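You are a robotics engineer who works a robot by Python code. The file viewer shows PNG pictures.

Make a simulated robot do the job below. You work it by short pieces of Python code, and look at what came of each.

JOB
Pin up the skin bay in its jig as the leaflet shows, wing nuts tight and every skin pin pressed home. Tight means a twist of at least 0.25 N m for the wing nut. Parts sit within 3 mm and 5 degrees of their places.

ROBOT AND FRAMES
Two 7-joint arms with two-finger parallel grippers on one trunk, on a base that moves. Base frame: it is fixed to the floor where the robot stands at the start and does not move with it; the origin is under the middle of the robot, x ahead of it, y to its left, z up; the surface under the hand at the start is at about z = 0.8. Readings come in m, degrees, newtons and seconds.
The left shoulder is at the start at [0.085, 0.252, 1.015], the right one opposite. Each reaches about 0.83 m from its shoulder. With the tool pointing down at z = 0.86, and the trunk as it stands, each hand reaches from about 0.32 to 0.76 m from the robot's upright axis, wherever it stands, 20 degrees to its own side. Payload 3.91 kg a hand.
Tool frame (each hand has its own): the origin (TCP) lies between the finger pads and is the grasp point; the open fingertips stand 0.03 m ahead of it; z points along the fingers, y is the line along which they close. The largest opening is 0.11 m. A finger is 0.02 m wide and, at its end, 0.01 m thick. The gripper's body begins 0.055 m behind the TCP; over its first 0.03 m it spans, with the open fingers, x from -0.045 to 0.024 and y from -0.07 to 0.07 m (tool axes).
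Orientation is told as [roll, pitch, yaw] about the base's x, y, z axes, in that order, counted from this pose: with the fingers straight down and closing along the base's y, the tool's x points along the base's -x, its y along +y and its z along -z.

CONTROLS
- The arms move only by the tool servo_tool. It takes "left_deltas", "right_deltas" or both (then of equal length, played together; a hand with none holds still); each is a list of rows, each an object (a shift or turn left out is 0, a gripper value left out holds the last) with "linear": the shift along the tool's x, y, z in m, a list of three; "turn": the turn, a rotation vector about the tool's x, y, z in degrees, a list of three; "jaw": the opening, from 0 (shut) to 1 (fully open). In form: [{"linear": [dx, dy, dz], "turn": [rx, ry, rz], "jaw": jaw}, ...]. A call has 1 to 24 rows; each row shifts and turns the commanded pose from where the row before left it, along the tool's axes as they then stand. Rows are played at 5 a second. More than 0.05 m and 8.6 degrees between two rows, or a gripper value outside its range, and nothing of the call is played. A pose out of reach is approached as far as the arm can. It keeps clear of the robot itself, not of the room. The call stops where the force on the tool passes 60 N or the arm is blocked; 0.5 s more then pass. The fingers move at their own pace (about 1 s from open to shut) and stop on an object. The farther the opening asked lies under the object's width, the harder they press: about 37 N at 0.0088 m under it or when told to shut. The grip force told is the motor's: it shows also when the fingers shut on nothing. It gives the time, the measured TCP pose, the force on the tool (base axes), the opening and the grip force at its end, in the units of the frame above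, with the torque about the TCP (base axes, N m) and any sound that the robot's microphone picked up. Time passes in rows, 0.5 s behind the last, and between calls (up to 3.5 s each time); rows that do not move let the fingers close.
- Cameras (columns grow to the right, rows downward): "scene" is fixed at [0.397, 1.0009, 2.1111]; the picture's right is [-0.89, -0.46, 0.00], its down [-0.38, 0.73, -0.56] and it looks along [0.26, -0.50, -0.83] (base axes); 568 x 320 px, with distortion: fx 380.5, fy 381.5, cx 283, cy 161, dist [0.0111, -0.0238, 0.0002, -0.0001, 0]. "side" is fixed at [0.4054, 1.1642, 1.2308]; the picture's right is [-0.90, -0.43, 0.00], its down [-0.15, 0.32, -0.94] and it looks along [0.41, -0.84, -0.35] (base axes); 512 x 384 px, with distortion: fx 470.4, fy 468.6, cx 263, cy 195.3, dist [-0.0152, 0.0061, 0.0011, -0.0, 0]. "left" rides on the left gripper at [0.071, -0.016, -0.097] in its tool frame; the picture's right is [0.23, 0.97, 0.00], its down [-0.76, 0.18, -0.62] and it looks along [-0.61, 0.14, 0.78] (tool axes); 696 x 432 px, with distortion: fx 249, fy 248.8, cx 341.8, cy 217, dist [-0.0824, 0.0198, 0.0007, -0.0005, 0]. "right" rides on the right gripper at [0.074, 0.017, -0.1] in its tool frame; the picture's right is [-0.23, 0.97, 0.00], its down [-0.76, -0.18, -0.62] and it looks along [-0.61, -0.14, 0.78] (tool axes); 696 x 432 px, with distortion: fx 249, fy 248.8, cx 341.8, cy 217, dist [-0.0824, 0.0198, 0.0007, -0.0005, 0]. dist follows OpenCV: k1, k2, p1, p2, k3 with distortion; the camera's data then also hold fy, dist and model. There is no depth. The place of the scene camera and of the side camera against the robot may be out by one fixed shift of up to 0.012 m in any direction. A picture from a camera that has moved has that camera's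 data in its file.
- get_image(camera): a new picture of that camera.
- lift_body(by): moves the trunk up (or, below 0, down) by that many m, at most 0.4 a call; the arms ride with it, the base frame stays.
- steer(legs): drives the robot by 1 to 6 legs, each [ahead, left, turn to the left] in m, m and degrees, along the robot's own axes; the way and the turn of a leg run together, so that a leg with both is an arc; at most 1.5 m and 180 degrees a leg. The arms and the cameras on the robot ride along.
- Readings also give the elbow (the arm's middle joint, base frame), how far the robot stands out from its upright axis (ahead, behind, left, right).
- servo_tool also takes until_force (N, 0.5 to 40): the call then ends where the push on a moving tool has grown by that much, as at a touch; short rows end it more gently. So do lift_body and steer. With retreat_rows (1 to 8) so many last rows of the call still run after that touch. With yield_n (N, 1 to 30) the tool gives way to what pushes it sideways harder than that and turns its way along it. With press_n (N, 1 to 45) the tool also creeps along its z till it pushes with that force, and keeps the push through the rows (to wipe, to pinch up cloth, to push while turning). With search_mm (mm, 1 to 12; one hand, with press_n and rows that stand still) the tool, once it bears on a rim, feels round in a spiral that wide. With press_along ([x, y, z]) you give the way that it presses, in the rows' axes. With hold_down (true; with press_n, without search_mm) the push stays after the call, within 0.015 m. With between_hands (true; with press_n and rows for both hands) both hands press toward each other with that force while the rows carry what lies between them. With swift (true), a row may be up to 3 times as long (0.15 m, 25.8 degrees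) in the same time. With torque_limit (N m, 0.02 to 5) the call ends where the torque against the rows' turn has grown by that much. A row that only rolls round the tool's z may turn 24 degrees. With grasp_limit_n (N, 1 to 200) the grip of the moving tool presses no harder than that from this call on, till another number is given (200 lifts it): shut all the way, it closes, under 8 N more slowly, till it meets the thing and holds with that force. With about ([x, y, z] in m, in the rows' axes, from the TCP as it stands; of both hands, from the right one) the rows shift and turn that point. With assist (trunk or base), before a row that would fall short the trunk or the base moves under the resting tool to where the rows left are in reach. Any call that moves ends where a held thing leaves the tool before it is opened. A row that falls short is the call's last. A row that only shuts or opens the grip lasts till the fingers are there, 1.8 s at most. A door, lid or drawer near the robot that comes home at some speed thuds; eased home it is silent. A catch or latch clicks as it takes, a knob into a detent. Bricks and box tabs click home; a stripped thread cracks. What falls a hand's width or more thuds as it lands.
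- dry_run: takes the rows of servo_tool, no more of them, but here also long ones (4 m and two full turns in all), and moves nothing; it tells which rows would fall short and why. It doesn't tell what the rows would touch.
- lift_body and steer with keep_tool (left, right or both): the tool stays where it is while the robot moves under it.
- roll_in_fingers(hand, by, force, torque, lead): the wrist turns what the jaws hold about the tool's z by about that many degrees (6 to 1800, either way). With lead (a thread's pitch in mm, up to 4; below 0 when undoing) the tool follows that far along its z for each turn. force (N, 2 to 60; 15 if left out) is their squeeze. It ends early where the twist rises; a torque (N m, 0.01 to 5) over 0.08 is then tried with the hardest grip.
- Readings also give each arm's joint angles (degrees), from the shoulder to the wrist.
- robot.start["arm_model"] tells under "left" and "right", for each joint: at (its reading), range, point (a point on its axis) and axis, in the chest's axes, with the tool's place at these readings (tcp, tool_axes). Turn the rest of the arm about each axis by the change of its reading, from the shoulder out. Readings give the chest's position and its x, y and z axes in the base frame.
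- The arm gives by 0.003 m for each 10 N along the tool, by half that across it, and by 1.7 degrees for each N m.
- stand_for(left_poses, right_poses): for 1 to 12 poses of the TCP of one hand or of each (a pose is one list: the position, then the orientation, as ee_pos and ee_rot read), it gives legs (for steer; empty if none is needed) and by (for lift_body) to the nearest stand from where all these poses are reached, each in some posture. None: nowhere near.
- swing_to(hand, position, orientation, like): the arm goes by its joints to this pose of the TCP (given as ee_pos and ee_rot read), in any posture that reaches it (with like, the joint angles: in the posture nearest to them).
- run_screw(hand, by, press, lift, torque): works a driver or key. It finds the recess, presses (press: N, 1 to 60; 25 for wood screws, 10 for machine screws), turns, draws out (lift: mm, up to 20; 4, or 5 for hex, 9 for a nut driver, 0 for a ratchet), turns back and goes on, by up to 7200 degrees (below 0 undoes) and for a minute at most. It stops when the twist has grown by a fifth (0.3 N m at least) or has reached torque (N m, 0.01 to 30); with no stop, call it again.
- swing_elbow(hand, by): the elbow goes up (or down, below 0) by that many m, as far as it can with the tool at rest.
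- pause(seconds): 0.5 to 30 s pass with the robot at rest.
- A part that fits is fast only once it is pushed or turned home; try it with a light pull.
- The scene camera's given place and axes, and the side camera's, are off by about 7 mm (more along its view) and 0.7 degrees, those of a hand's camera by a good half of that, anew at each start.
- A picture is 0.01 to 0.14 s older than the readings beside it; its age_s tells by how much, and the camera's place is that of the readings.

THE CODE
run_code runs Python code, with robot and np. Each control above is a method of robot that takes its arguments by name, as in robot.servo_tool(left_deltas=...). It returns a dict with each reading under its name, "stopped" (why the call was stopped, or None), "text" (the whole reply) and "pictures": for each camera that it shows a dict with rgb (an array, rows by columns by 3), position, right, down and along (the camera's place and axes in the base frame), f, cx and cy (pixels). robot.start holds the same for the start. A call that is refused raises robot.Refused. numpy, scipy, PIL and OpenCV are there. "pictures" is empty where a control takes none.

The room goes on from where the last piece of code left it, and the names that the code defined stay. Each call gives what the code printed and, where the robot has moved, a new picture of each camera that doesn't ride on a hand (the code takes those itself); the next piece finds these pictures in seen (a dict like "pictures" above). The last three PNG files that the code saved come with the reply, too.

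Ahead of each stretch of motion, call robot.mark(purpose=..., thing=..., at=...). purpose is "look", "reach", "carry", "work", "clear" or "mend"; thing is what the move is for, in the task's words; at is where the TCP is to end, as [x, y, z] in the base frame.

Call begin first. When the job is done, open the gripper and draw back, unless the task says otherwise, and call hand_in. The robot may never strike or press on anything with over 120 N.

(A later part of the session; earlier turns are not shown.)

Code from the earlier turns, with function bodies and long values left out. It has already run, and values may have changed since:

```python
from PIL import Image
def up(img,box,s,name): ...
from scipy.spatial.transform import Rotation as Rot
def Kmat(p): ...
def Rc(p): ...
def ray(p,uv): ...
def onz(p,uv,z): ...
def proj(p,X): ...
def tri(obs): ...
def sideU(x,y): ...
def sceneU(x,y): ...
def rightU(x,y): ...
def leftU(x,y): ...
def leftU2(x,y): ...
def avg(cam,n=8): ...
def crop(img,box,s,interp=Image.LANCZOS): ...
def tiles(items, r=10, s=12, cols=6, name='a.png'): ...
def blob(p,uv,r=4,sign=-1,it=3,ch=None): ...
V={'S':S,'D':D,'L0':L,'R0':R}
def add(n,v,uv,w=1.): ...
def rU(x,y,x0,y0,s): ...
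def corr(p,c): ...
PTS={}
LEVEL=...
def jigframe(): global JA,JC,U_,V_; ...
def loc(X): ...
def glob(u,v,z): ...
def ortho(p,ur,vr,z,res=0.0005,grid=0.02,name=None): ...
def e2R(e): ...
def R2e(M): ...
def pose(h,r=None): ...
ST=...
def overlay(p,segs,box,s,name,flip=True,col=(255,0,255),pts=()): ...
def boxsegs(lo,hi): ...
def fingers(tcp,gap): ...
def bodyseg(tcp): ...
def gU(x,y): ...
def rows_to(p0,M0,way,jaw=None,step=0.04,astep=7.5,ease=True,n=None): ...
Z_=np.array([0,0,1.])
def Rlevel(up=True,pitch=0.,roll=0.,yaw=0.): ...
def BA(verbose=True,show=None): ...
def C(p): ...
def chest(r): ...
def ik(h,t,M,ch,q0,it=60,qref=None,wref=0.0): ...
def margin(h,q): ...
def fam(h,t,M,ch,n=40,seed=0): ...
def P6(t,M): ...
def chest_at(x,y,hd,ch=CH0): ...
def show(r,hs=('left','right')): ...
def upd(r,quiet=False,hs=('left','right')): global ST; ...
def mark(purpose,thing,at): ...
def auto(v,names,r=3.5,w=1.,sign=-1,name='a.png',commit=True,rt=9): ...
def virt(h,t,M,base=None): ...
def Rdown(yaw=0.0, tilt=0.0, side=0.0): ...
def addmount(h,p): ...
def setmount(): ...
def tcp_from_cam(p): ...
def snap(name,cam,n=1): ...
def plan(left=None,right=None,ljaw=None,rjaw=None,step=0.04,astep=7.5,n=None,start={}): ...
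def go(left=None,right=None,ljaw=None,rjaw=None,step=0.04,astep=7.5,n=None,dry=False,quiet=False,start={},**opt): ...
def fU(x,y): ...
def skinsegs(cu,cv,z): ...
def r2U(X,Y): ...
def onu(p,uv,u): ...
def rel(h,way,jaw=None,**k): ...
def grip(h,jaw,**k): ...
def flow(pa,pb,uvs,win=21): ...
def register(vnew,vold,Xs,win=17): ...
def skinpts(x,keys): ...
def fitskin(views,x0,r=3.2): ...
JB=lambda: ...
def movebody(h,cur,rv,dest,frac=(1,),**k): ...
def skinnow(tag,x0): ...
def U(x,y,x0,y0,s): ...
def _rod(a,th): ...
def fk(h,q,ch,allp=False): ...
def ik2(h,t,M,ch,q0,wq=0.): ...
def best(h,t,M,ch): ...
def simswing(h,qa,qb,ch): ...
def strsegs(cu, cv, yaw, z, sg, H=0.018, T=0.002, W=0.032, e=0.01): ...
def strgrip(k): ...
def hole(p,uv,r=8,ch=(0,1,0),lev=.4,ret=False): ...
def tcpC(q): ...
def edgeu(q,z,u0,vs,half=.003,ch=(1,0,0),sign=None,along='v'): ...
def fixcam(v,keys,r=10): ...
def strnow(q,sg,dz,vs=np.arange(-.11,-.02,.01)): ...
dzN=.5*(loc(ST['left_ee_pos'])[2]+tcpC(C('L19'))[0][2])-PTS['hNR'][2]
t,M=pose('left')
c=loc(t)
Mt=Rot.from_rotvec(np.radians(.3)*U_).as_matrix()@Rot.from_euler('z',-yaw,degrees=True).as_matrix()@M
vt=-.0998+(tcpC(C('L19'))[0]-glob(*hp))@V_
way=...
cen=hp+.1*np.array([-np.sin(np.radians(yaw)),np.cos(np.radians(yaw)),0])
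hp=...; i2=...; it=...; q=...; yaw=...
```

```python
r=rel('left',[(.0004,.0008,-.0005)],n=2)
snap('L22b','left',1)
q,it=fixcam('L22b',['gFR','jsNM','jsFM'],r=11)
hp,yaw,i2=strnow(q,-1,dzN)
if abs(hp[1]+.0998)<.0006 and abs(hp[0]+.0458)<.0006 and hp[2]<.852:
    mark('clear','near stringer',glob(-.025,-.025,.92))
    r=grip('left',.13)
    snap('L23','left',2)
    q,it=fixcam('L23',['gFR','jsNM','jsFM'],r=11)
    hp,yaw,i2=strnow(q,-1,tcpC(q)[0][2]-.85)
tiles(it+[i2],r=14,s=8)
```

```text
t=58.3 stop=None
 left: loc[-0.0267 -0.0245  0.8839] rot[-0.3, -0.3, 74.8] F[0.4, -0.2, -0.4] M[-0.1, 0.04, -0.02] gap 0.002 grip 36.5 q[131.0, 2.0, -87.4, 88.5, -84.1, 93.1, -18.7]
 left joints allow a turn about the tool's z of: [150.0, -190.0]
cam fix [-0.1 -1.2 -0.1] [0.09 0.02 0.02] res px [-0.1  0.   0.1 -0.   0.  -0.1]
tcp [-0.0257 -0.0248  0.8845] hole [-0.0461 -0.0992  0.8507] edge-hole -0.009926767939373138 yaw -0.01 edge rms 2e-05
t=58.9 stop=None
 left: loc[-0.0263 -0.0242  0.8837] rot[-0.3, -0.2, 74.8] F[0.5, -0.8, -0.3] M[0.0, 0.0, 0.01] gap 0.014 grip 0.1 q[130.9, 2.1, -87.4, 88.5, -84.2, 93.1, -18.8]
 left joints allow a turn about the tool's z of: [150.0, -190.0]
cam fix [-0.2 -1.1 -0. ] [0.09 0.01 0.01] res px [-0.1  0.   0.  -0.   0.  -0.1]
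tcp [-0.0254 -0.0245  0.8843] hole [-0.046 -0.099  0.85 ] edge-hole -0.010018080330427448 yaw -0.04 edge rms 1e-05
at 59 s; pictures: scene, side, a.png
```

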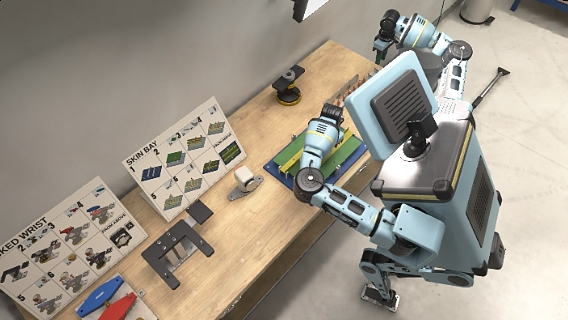

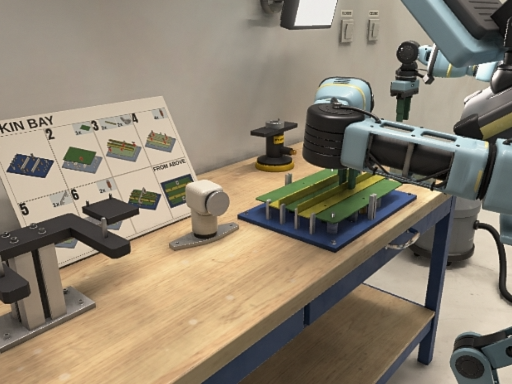

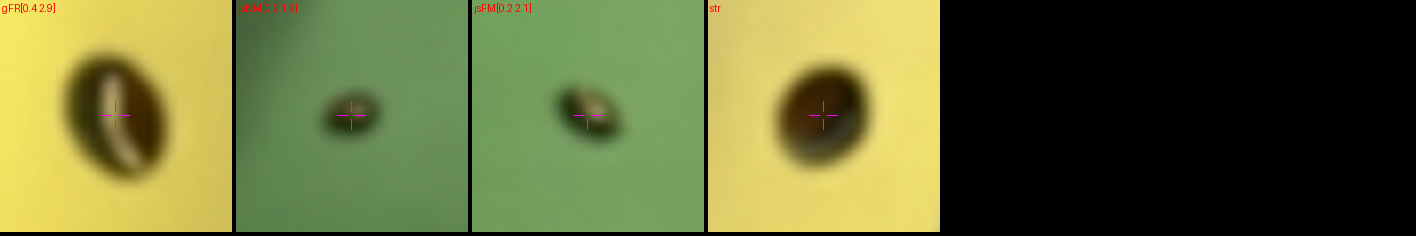

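```python
def rotU(X,Y,x0,y0,s):
    # pixel of np.rot90(img,1) crop -> picture
    x=x0+(X+.5)/s-.5;y=y0+(Y+.5)/s-.5;return (695-y,x)
a=lambda x,y:(C('R9'),rU(x,y,250,240,8));b=lambda x,y:(C('R0'),rU(x,y,220,160,6));c=lambda x,y:(C('R4'),rotU(x,y,100,360,14))
for nm,o in {'n1 top':[a(630,367),b(911,258),c(682,398)],'n2 top':[a(1078,270),b(1084,262)],'n2 far':[a(1088,105),b(1103,198)],'n1 tip':[a(591,487),c(650,290)]}.items():
    X,res=tri(o);print(nm,loc(X),res)
print('R4 n1 bottom',onu(*c(690,497),.106),'pin6 bottom',onu(*c(265,640),.106),'body w',onu(*c(615,430),.106),onu(*c(752,410),.106))
print('pin w',onu(*c(182,530),.106),onu(*c(292,500),.106))
for z in(.83,):
    print('n1',loc(onz(*a(630,367),z)),'n2',loc(onz(*a(1078,270),z)),'dia',np.linalg.norm(onz(*a(565,380),z)-onz(*a(695,360),z)))
for z in (.84,): print(loc(onz(*a(591,487),z)),loc(onz(*a(1076,378),z)),loc(onz(*a(1088,105),z)))
Image.fromarray(crop(V['D8']['rgb'],(380,130,415,158),36)).save('a.png')
Image.fromarray(crop(V['L2']['rgb'][::-1,::-1],(580,200,660,245),16)).save('b.png')
ortho(C('R9'),(.08,.135),(-.61,-.46),.83,.0001,.005,name='c.png')
```

```text
n1 top [ 0.1038 -0.5298  0.8313] [0.001, 0.0013, 0.0008]
n2 top [ 0.1069 -0.5851  0.827 ] [0.0003, 0.0003]
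n2 far [ 0.1209 -0.5896  0.8421] [0.0002, 0.0002]
n1 tip [ 0.0857 -0.5235  0.848 ] [0.0006, 0.0006]
R4 n1 bottom [ 0.106  -0.5297  0.8197] pin6 bottom [ 0.106  -0.4803  0.8204] body w [ 0.106  -0.523   0.8299] [ 0.106  -0.5394  0.827 ]
pin w [ 0.106  -0.4749  0.8346] [ 0.106  -0.4866  0.8339]
n1 [ 0.1055 -0.5299  0.83  ] n2 [ 0.1056 -0.5847  0.83  ] dia 0.015312528751497913
[ 0.0885 -0.5237  0.84  ] [ 0.0887 -0.5783  0.84  ] [ 0.1219 -0.59    0.84  ]
at 59 s; pictures: a.png, b.png, c.png
```

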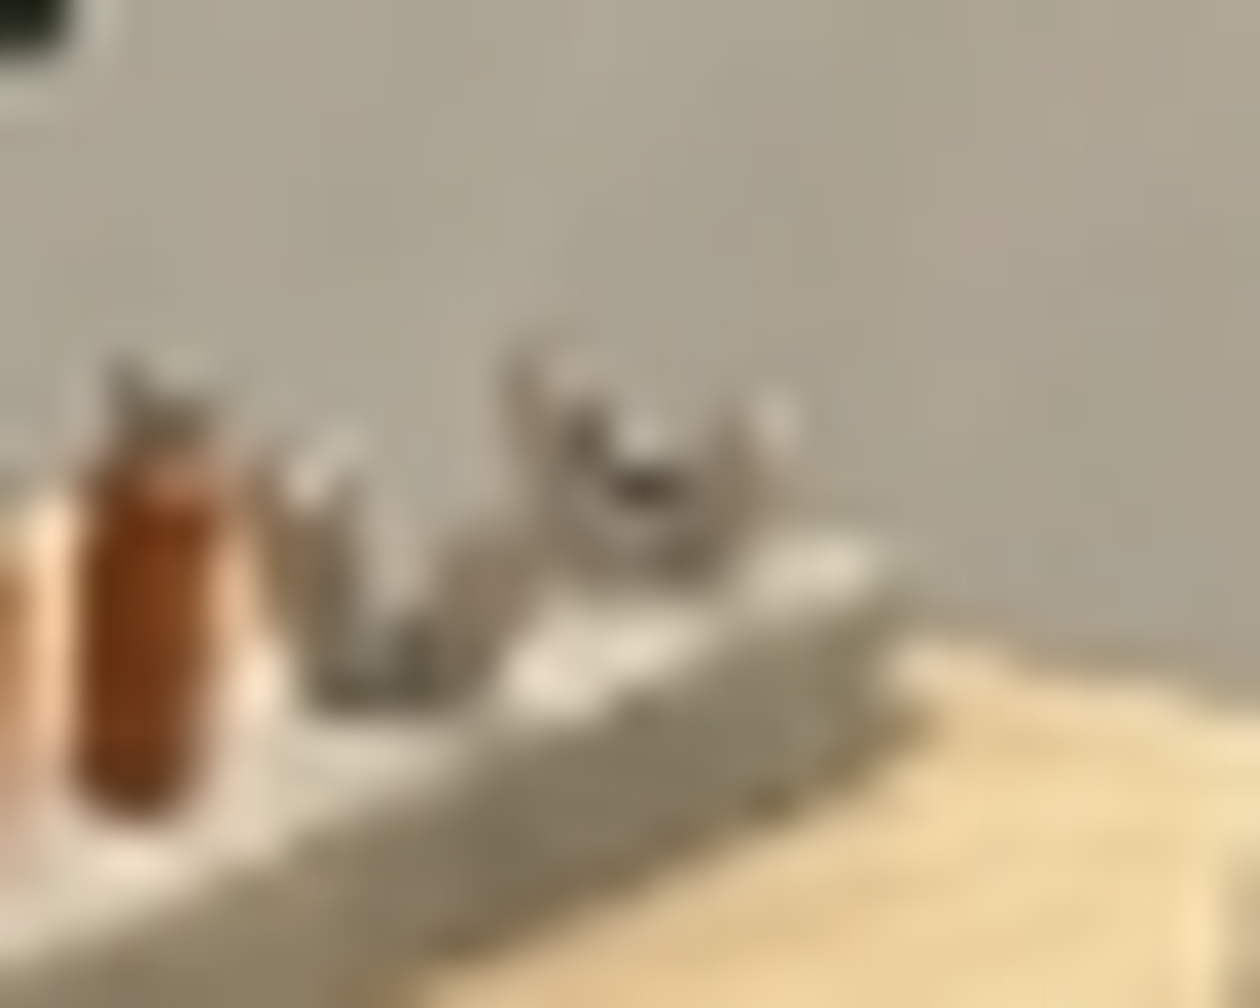

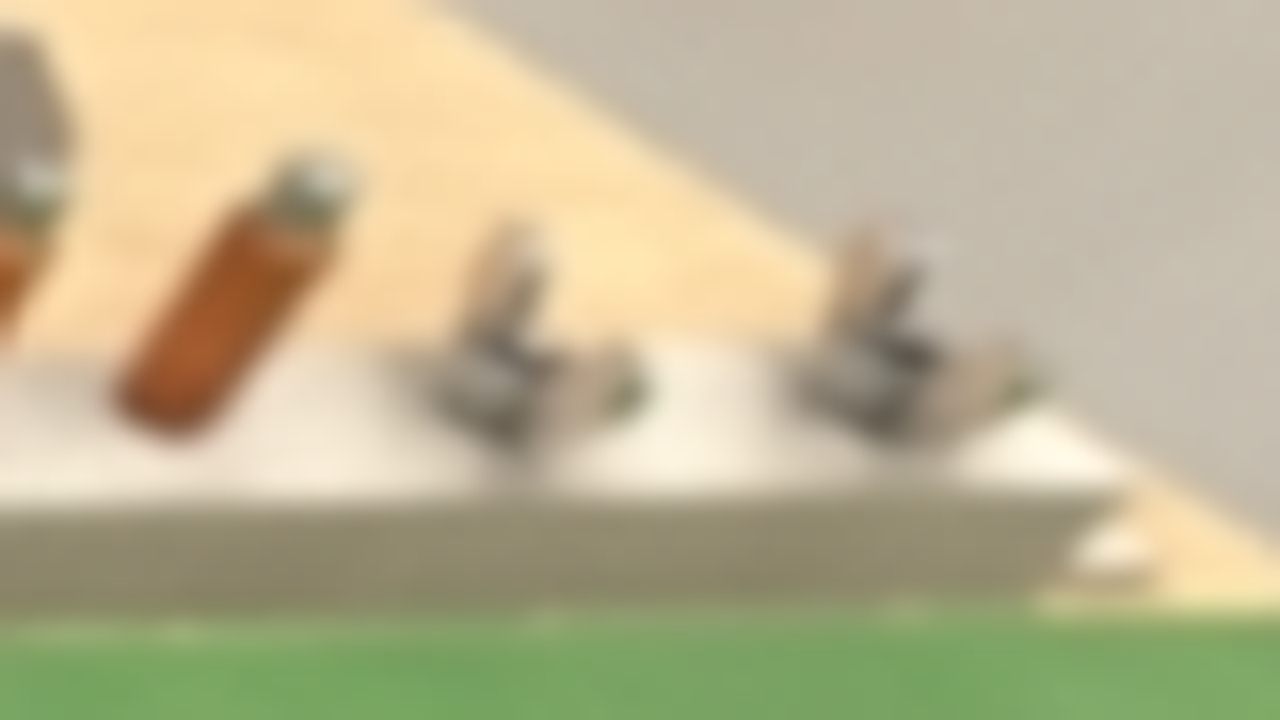

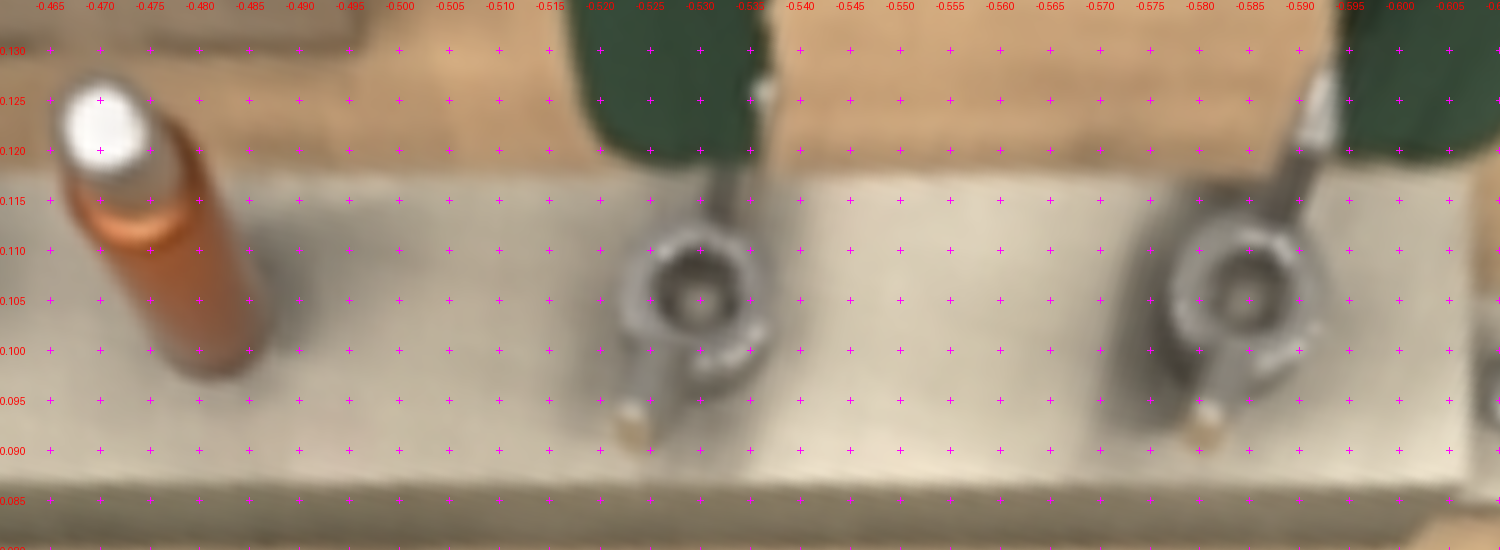

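```python
t,M=pose('left')
Lw=[(t+[0,0,.035],M),(glob(-.04,.08,.96),M),(glob(-.13,.42,1.0),M)]
Rw=[(glob(.098,-.54,.93),Rdown(90)),(glob(.106,-.53,.877),Rdown(160))]
go(Lw,Rw,dry=True,astep=8.3)
t,M=pose('right')
def legs(h,way):
    p,Q=pose(h);rows=[]
    for q,Q2 in way:
        rows.append({'linear':list(map(float,Q.T@(q-p))),'turn':list(map(float,np.degrees(Rot.from_matrix(Q.T@Q2).as_rotvec())))});p,Q=q,Q2
    return rows
for y0,y1 in((210,-60),(225,-75),(200,-80)):
    way=Rw+[(glob(.106,-.53,.8525),Rdown(160)),(glob(.106,-.53,.92),Rdown(160)),(glob(.088,-.135,.92),Rdown(y0)),(glob(.088,-.135,.885),Rdown(y0))]+[(glob(.088,-.135,.885),Rdown(y)) for y in np.linspace(y0,y1,5)[1:]]
    print(y0,y1,robot.dry_run(right_deltas=legs('right',way))['text'])
```

```text
21 rows every row is in reach
210 -60 every row is in reach
225 -75 every row is in reach
200 -80 every row is in reach
at 59 s; pictures: scene, side
```

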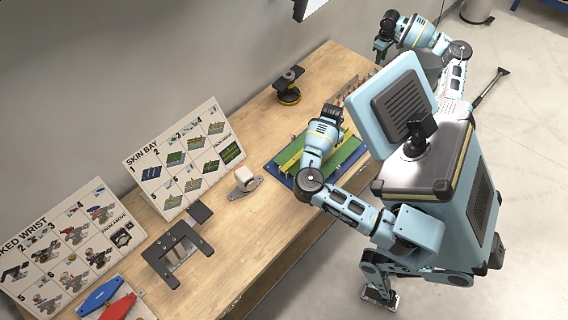

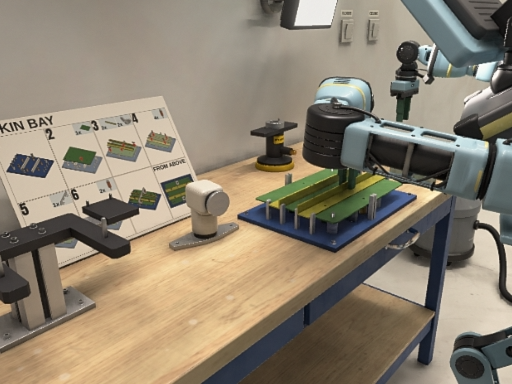

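```python
CMD={}
def cmdpose(h): return CMD.get(h) or pose(h)
def servo(quiet=False,**kw):
    hs=[h for h in('left','right') if h+'_deltas' in kw]
    st={h:cmdpose(h) for h in hs}
    r=upd(robot.servo_tool(**kw),quiet,hs)
    for h in hs:
        if r['stopped'] or any(k in kw for k in('press_n','yield_n')): CMD.pop(h,None)
        else:
            t,M=st[h]
            for row in kw[h+'_deltas']:
                t=t+M@np.array(row.get('linear',[0,0,0]),float);M=M@Rot.from_rotvec(np.radians(row.get('turn',[0,0,0]))).as_matrix()
            CMD[h]=(t,M);a,A=pose(h)
            if not quiet: print('  ',h,'off command (mm)',((a-t)@JB()*1e3).round(1),np.degrees(Rot.from_matrix(A@M.T).as_rotvec()@JB()).round(2))
    return r
def go(left=None,right=None,ljaw=None,rjaw=None,step=0.04,astep=7.5,n=None,dry=False,quiet=False,jawfrom=0,**opt):
    kw=plan(left,right,ljaw,rjaw,step,astep,n,{h:cmdpose(h) for h in('left','right')})
    N=len(list(kw.values())[0])
    for v in kw.values():
        for row in v[:jawfrom]: row.pop('jaw',None)
    if dry: print(N,'rows',robot.dry_run(**kw)['text']);return
    for i in range(0,N,24):
        r=servo(quiet,**{k:v[i:i+24] for k,v in kw.items()},**opt)
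        if r['stopped']: break
    return r
def rel(h,way,jaw=None,**k):
    t,M=cmdpose(h)
    w=[(t+d[0]*U_+d[1]*V_+d[2]*Z_,(d[3]@M if len(d)>3 else M)) for d in way]
    return go(**{h:w,h[0]+'jaw':jaw},**k)
def movebody(h,cur,rv,dest,frac=(1,),**k):
    t,M=pose(h);Q=JB()@Rot.from_rotvec(-np.array(rv)).as_matrix()@JB().T
    tc,Mc=cmdpose(h);c=glob(*cur);way=[]
    for f in frac:
        dd=glob(dest[0],dest[1],cur[2]+(dest[2]-cur[2])*f)
        way.append((dd+Q@(t-c)+(tc-t),Q@Mc))
    return go(**{h:way},**k)
def grip(h,jaw,**k): return servo(**{h+'_deltas':[{'jaw':jaw}]},**k)
mark('reach','wing nut',glob(.106,-.53,.8525))
r=go(Lw,Rw,astep=8.3)
snap('R24','right',3)
Image.fromarray(crop(V['R24']['rgb'][::-1,::-1],(240,170,480,350),6)).save('a.png')
```

```text
t=63.5 stop=None
 left: loc[-0.1298  0.4209  1.0032] rot[-0.1, -0.4, 74.6] F[0.3, -0.1, -0.5] M[0.0, 0.0, 0.0] gap 0.014 grip 0.1 q[145.0, 64.5, -84.9, 100.4, -77.0, 111.2, -66.9]
 right: loc[ 0.1061 -0.5295  0.8766] rot[0.0, 0.2, 145.1] F[0.3, 0.2, -0.5] M[0.02, 0.01, 0.0] gap 0.0327 grip 0.1 q[7.1, 102.2, 24.9, 86.9, 100.8, -87.1, -142.8]
 left joints allow a turn about the tool's z of: [100.0, -240.0]
 right joints allow a turn about the tool's z of: [320.0, -30.0]
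   left off command (mm) [0.2 0.9 3.2] [ 0.2  0.2 -0.2]
   right off command (mm) [ 0.1  0.5 -0.4] [-0.07 -0.19  0.5 ]
at 63 s; pictures: scene, side, a.png
```

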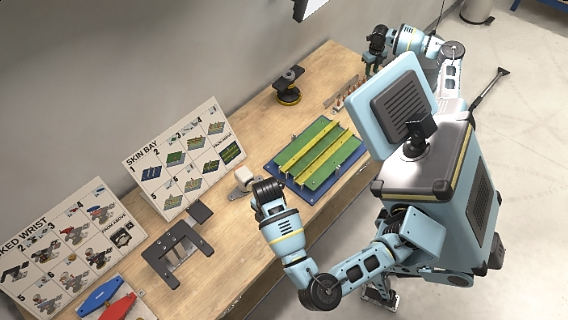

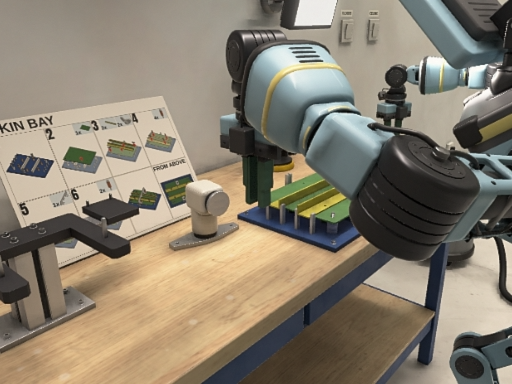

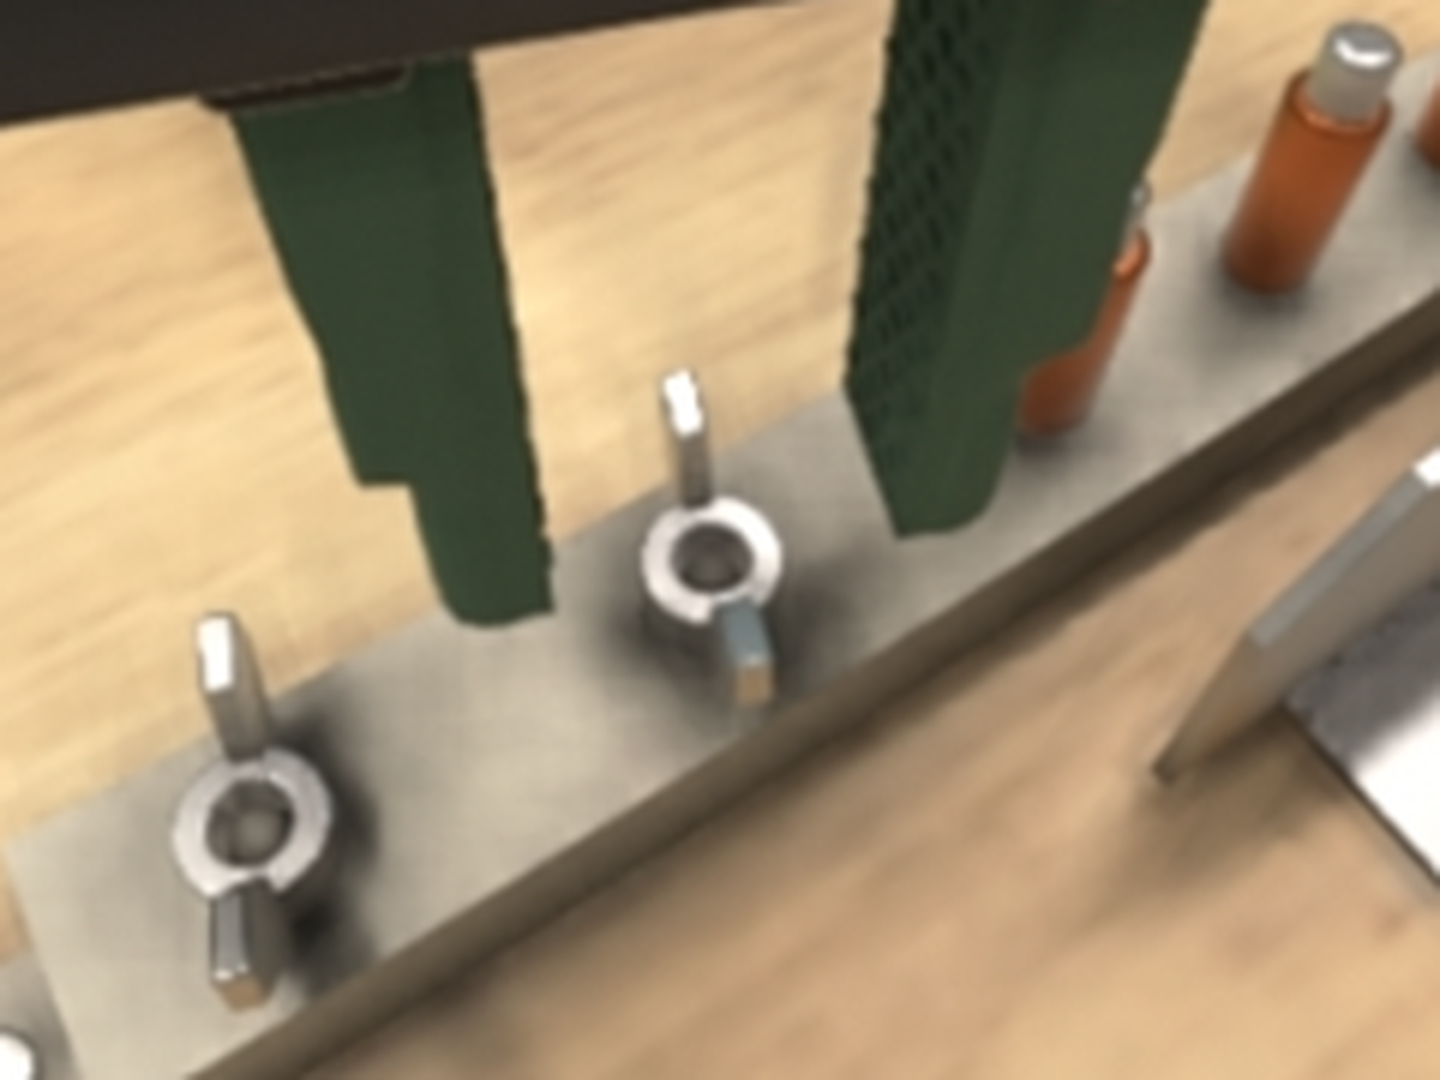

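```python
def ring(p,uv,r=14):
    return hole(p,uv,r,(.33,.33,.33),.45)
it=[]
for n,v,uv0,r_ in(('n1','R24',rU(712,558,240,170,6),10),('n2','R24',rU(251,823,240,170,6),11.5),('n1','R9',rU(630,367,250,240,8),7),('n2','R9',rU(1078,270,250,240,8),7)):
    add(n,v,uv0,1.);it.append((n+v,V[v],uv0))
LEVEL.append(['n1','n2'])
add('pin5','R24',rU(1364,47,240,170,6),.3)
tiles(it,r=14,s=10)
BA(show=['n1','n2','pin5','pin6','pin4','jsFR','jsNM'])
t,M=tcpC(C('R24'));print(loc(t),R2e(M),M.T@(PTS['n1']-t))
q=C('R24')
for z in(.838,.84,.842): print(loc(onz(q,rU(680,375,240,170,6),z)),loc(onz(q,rU(752,662,240,170,6),z)))
print('dia',np.linalg.norm(onz(q,rU(642,572,240,170,6),.83)-onz(q,rU(783,548,240,170,6),.83)))
```

```text
scene [ -9.7  -0.9 -18.1] [ 0.52 -0.54  0.38] sd [8.3 8.2 4.4] [0.3  0.31 0.17]
side [ -0.7 -12.5   8.1] [-0.2   0.37  0.61] sd [1.7 2.2 2.6] [0.11 0.09 0.1 ]
left [ -0.2  -5.9 -13.5] [-0.38 -0.01 -0.23] sd [0.3 0.5 0.5] [0.09 0.06 0.06]
right [ 1.6  0.9 -2.2] [-0.23  0.35  0.11] sd [0.3 0.4 0.5] [0.09 0.08 0.07]
L0 [-0.2  0.3 -0.6] [-0.13 -0.04 -0.01]
L1 [ 0.1 -0.1 -0. ] [ 0.05  0.03 -0.  ]
L10 [-0.2 -0.3 -0.2] [ 0.03 -0.02 -0.01]
L12 [ 0.6 -0.2  0. ] [0.04 0.07 0.06]
L2 [0.5 0.  0.2] [-0.02  0.02  0.01]
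L9 [0.2 0.  0. ] [-0.01  0.04  0.02]
R0 [-0.1  0.2 -0.2] [-0.06 -0.01  0.01]
R1 [ 0.1 -0.1  0.2] [ 0.05  0.03 -0.02]
R2 [-0.2 -0.1 -0. ] [ 0.02 -0.04 -0.03]
R24 [-0.1 -0.3  0. ] [ 0.03 -0.01  0.01]
R9 [ 0.2  0.1 -0. ] [-0.01  0.02  0.01]
jsFR [ 0.0465 -0.0997  0.8471] [0.6 0.5 0.7] {'L2': 0.2}
jsNM [-0.0855  0.0005  0.8471] [0.4 0.4 0.7] {'L2': 0.1, 'D8': 0.1, 'L12': 0.1}
n1 [ 0.1049 -0.5293  0.8318] [0.4 0.4 1. ] {'R24': 0.1, 'R9': 0.1}
n2 [ 0.105  -0.5839  0.8318] [0.4 0.4 1. ] {'R24': 0.1, 'R9': 0.1}
pin4 [ 0.1061 -0.3992  0.8619] [0.8 0.6 0.7] {'D': 0.0, 'L0': 0.4, 'R0': 0.5, 'R2': 0.7, 'R9': 0.3}
pin5 [ 0.1053 -0.4393  0.8619] [0.6 0.6 0.7] {'D': 0.4, 'L0': 0.4, 'R0': 0.3, 'R2': 0.4, 'R9': 0.7, 'R24': 1.2}
pin6 [ 0.1058 -0.4794  0.8618] [0.7 0.6 0.7] {'D': 0.2, 'L0': 0.3, 'R0': 0.5, 'R2': 0.5, 'R9': 0.4}
cost 80.55647981206798 JC [0.7162 0.1148 0.8428] -15.435743631247592
[ 0.1049 -0.5303  0.8773] [  0.1913   0.1524 145.1125] [-0.0005 -0.0011  0.0455]
[ 0.0861 -0.5213  0.838 ] [ 0.1195 -0.534   0.838 ]
[ 0.0872 -0.5221  0.84  ] [ 0.1202 -0.5346  0.84  ]
[ 0.0884 -0.5228  0.842 ] [ 0.1209 -0.5351  0.842 ]
dia 0.015963665484462368
at 63 s; pictures: a.png
```

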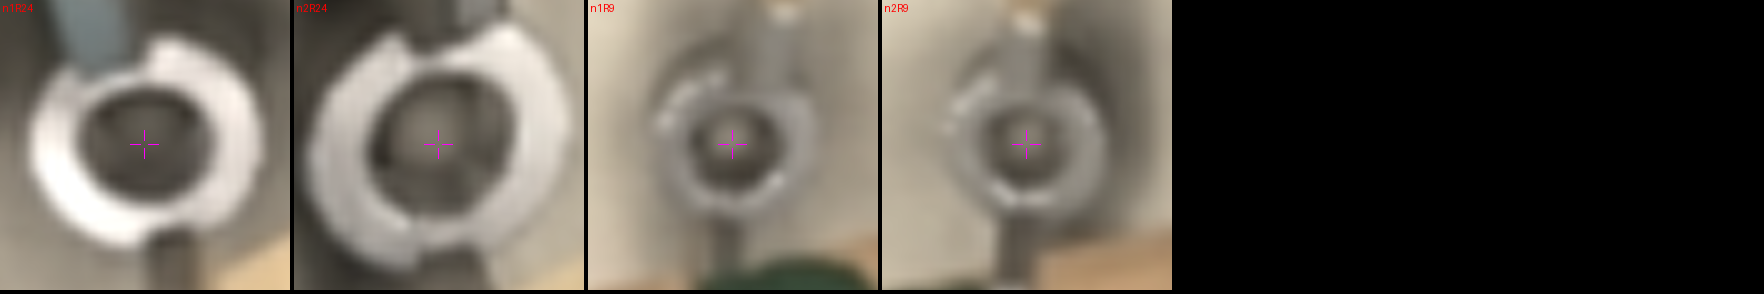

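```python
def trel(h,pts,jaw=None,**k):
    t,M=cmdpose(h);return go(**{h:[(t+M@np.array(p,float),M) for p in pts],h[0]+'jaw':jaw},**k)
r=trel('right',[(-.0005,-.0009,.012),(-.0005,-.0009,.0235)],step=.007)
snap('R25','right',3)
q=C('R25');t,M=tcpC(q)
def tool_hit(q,uv,zt):
    t,M=tcpC(q);o,d=ray(q,uv);o=M.T@(o-t);d=M.T@d;return o+d*(zt-o[2])/d[2]
def circ(c,r,n=24,M=np.eye(3)):
    a=np.linspace(0,2*np.pi,n+1);P_=np.array(c)+(np.c_[np.cos(a),np.sin(a),0*a]*r)@M.T;return list(zip(P_[:-1],P_[1:]))
zt=t[2]-PTS['n1'][2];print(loc(t),zt)
overlay(q,circ(t+M@[0,0,zt],.008,M=M)+circ(t+M@[0,0,zt],.004,M=M)+fingers((t,M),ST['right_finger_gap']),(300,200,420,300),12,'a.png')
```

```text
t=64.7 stop=None
 right: loc[ 0.1072 -0.5296  0.8536] rot[0.0, 0.1, 145.0] F[0.1, 0.6, 0.0] M[-0.01, -0.01, 0.02] gap 0.0327 grip 0.0 q[4.5, 101.9, 24.0, 87.4, 100.5, -83.7, -142.4]
 right joints allow a turn about the tool's z of: [340.0, -30.0]
   right off command (mm) [ 0.8 -0.9  0.1] [-0.03 -0.09  0.4 ]
[ 0.1059 -0.5286  0.8542] 0.022391865903243047
at 65 s; pictures: scene, side, a.png
```

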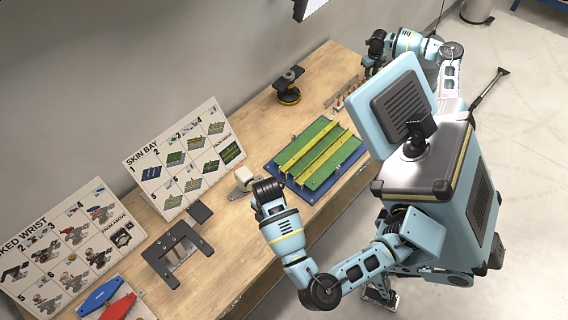

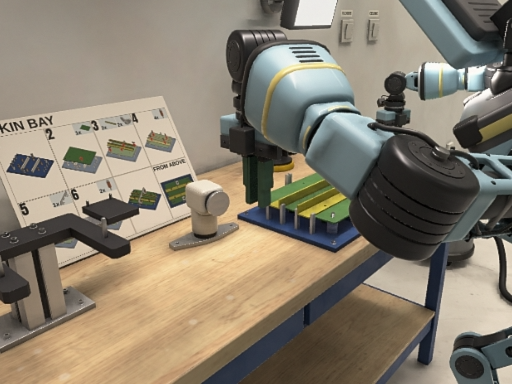

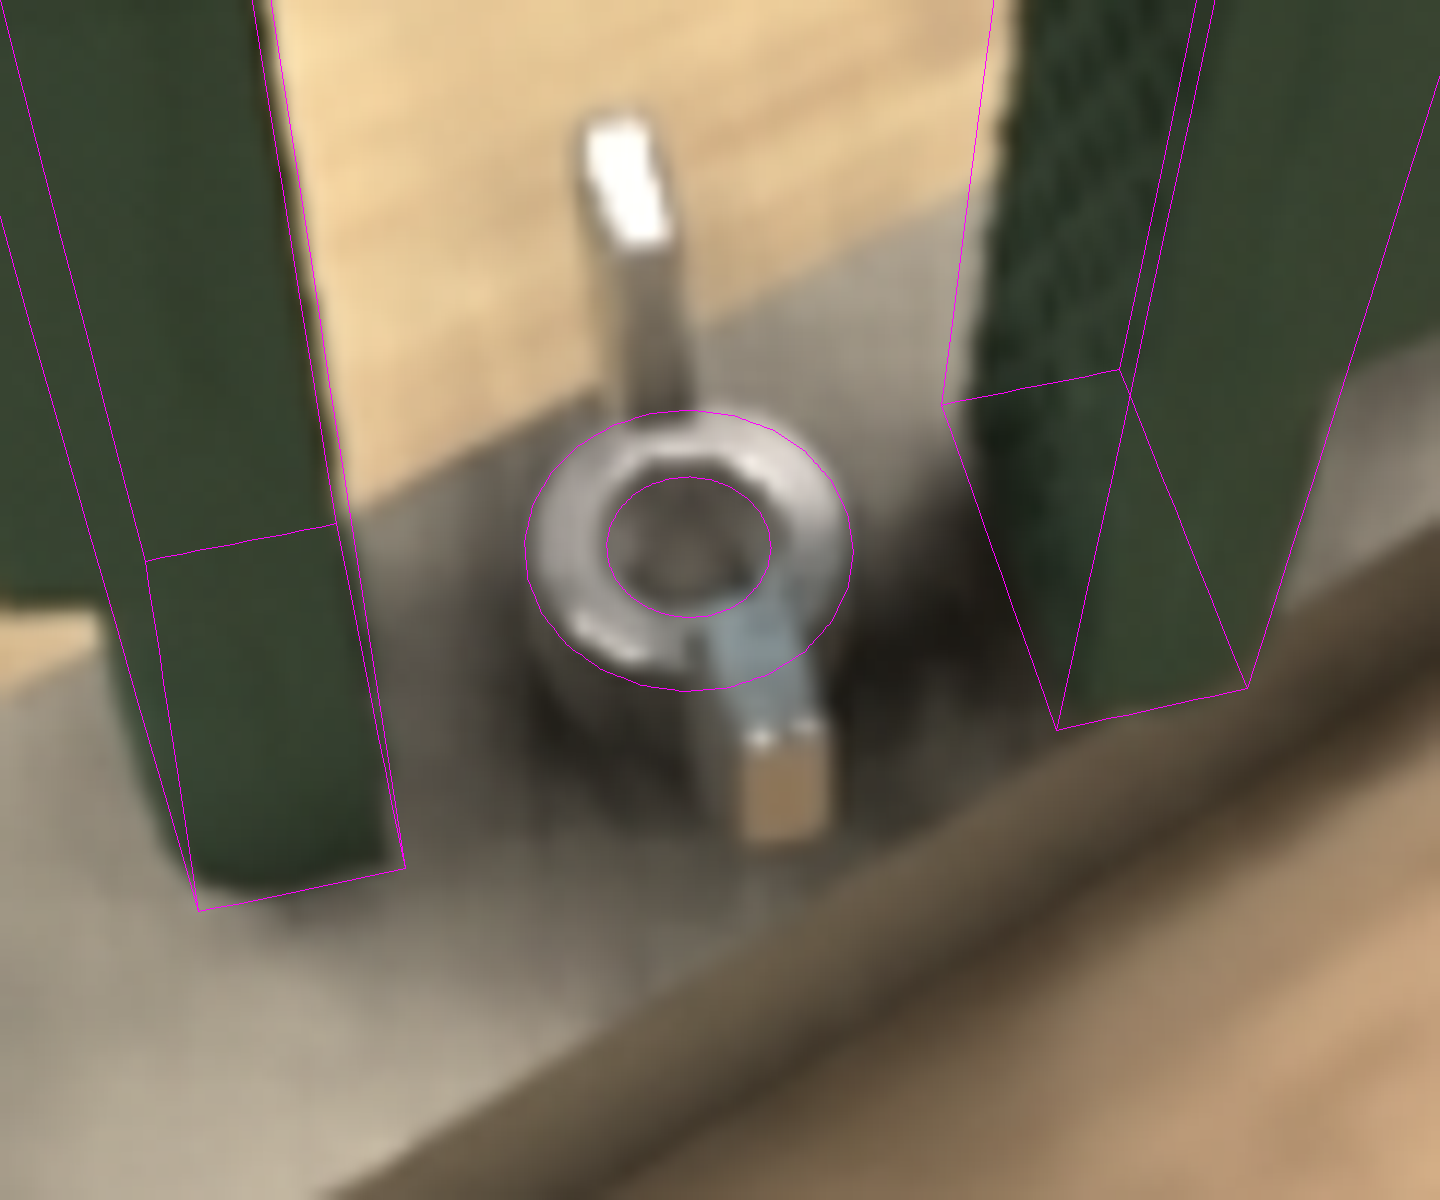

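```python
print(tool_hit(q,rU(692,534,300,200,12),zt))
r=servo(right_deltas=[{'linear':[-.0008,-.0002,0]},{'jaw':0}])
snap('R26','right',2)
mark('carry','wing nut',glob(.088,-.135,.885))
r=trel('right',[(0,0,-.012)],step=.004,until_force=6)
snap('R27','right',2)
ims=[]
for v in('R26','R27'):
    q=C(v);t,M=tcpC(q)
    ims.append(np.array(overlay(q,circ(t+M@[0,0,zt],.008,M=M)+circ(t+M@[0,0,zt],.004,M=M),(325,200,395,290),10,None)))
Image.fromarray(np.hstack(ims)).save('a.png')
```

```text
[-0.0006 -0.0003  0.0224]
t=65.4 stop=None
 right: loc[ 0.1056 -0.529   0.8533] rot[0.0, 0.1, 145.0] F[-0.3, 0.7, 0.0] M[0.01, 0.05, -0.05] gap 0.0146 grip 37.0 q[4.9, 101.6, 24.0, 87.6, 100.2, -84.0, -142.3]
 right joints allow a turn about the tool's z of: [340.0, -30.0]
   right off command (mm) [-0.  -0.7 -0.2] [-0.03 -0.09  0.4 ]
t=66.7 stop=None
 right: loc[ 0.1055 -0.5295  0.8664] rot[0.0, 0.1, 145.0] F[-0.4, 0.6, -0.9] M[-0.03, -0.01, 0.03] gap 0.0146 grip 37.2 q[6.0, 102.0, 24.4, 87.3, 100.6, -85.4, -142.4]
 right joints allow a turn about the tool's z of: [340.0, -30.0]
   right off command (mm) [-0.2 -1.2  0.9] [-0.03 -0.09  0.4 ]
at 67 s; pictures: scene, side, a.png
```

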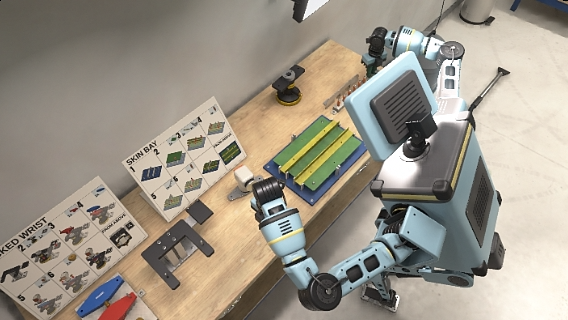

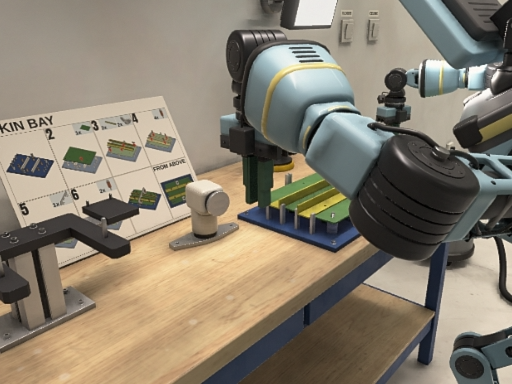

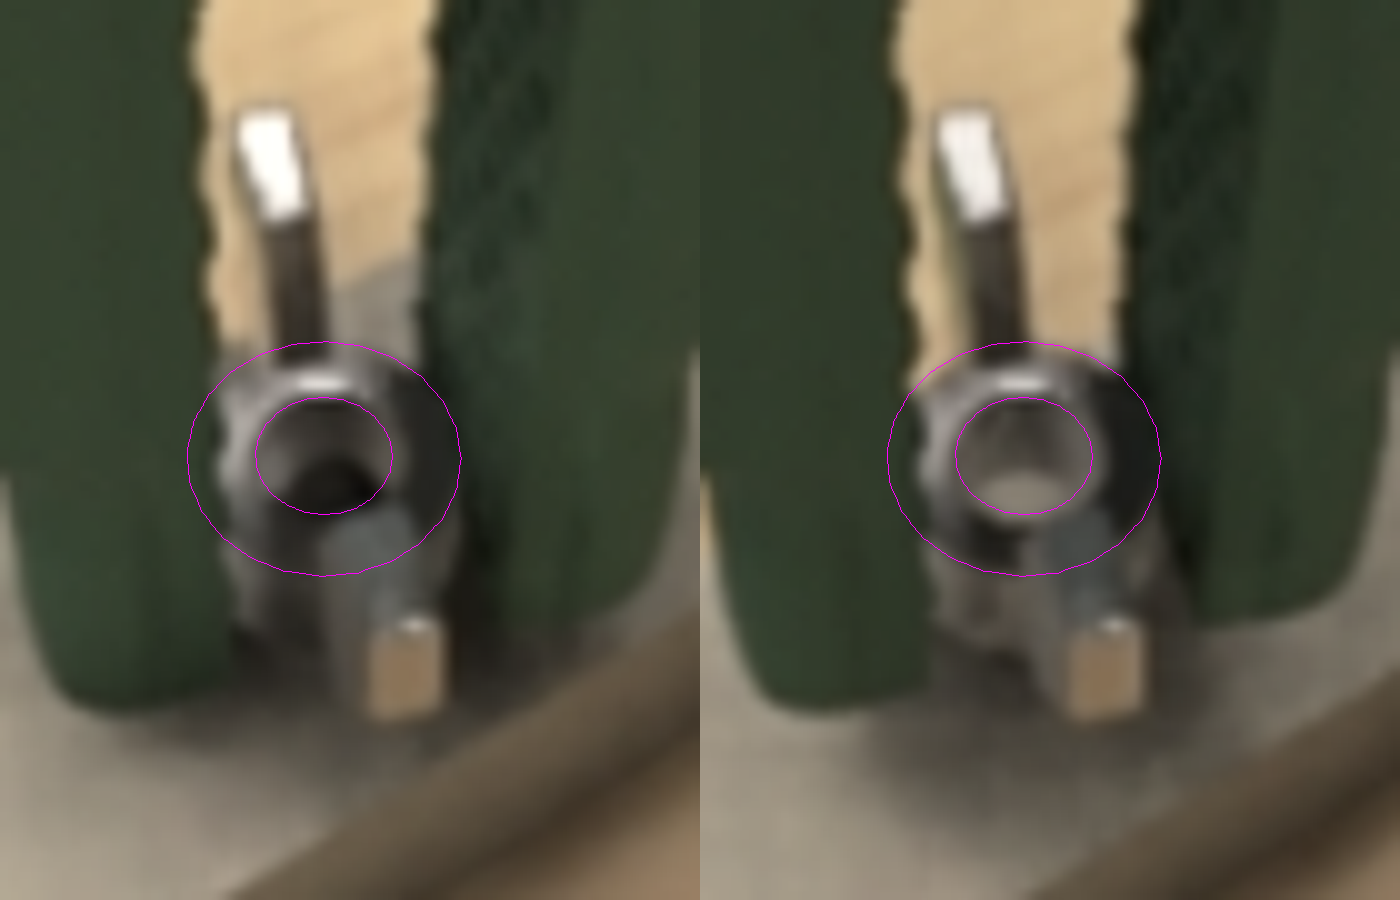

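```python
way=[(glob(.1055,-.525,.905),Rdown(160)),(glob(.102,-.46,.935),Rdown(168)),(glob(.089,-.16,.93),Rdown(213)),(glob(.0883,-.1348,.912),Rdown(215))]
r=go(right=way,step=.036)
snap('R28','right',3)
q=C('R28');t,M=tcpC(q);print(loc(t))
overlay(q,circ(glob(.088,-.135,.856),.004)+circ(glob(.088,-.135,.847),.004),(0,100,696,432),2,'b.png',pts=[PTS['gFR'],glob(-.046,-.099,.85),PTS['jsFM']])
overlay(q,circ(glob(.088,-.135,.856),.004)+circ(glob(.088,-.135,.847),.004),(310,220,410,320),12,'a.png')
```

```text
t=70.0 stop=None
 right: loc[ 0.0885 -0.1356  0.9107] rot[0.0, -0.1, -160.2] F[1.1, -0.5, -0.2] M[0.03, -0.03, -0.02] gap 0.0146 grip 37.1 q[-25.7, 142.8, 63.1, 96.9, 112.3, -80.0, -147.4]
 right joints allow a turn about the tool's z of: [320.0, -20.0]
   right off command (mm) [ 0.2 -0.8 -1.3] [-0.06  0.08  0.24]
[ 0.0887 -0.1355  0.9113]
at 70 s; pictures: scene, side, b.png, a.png
```

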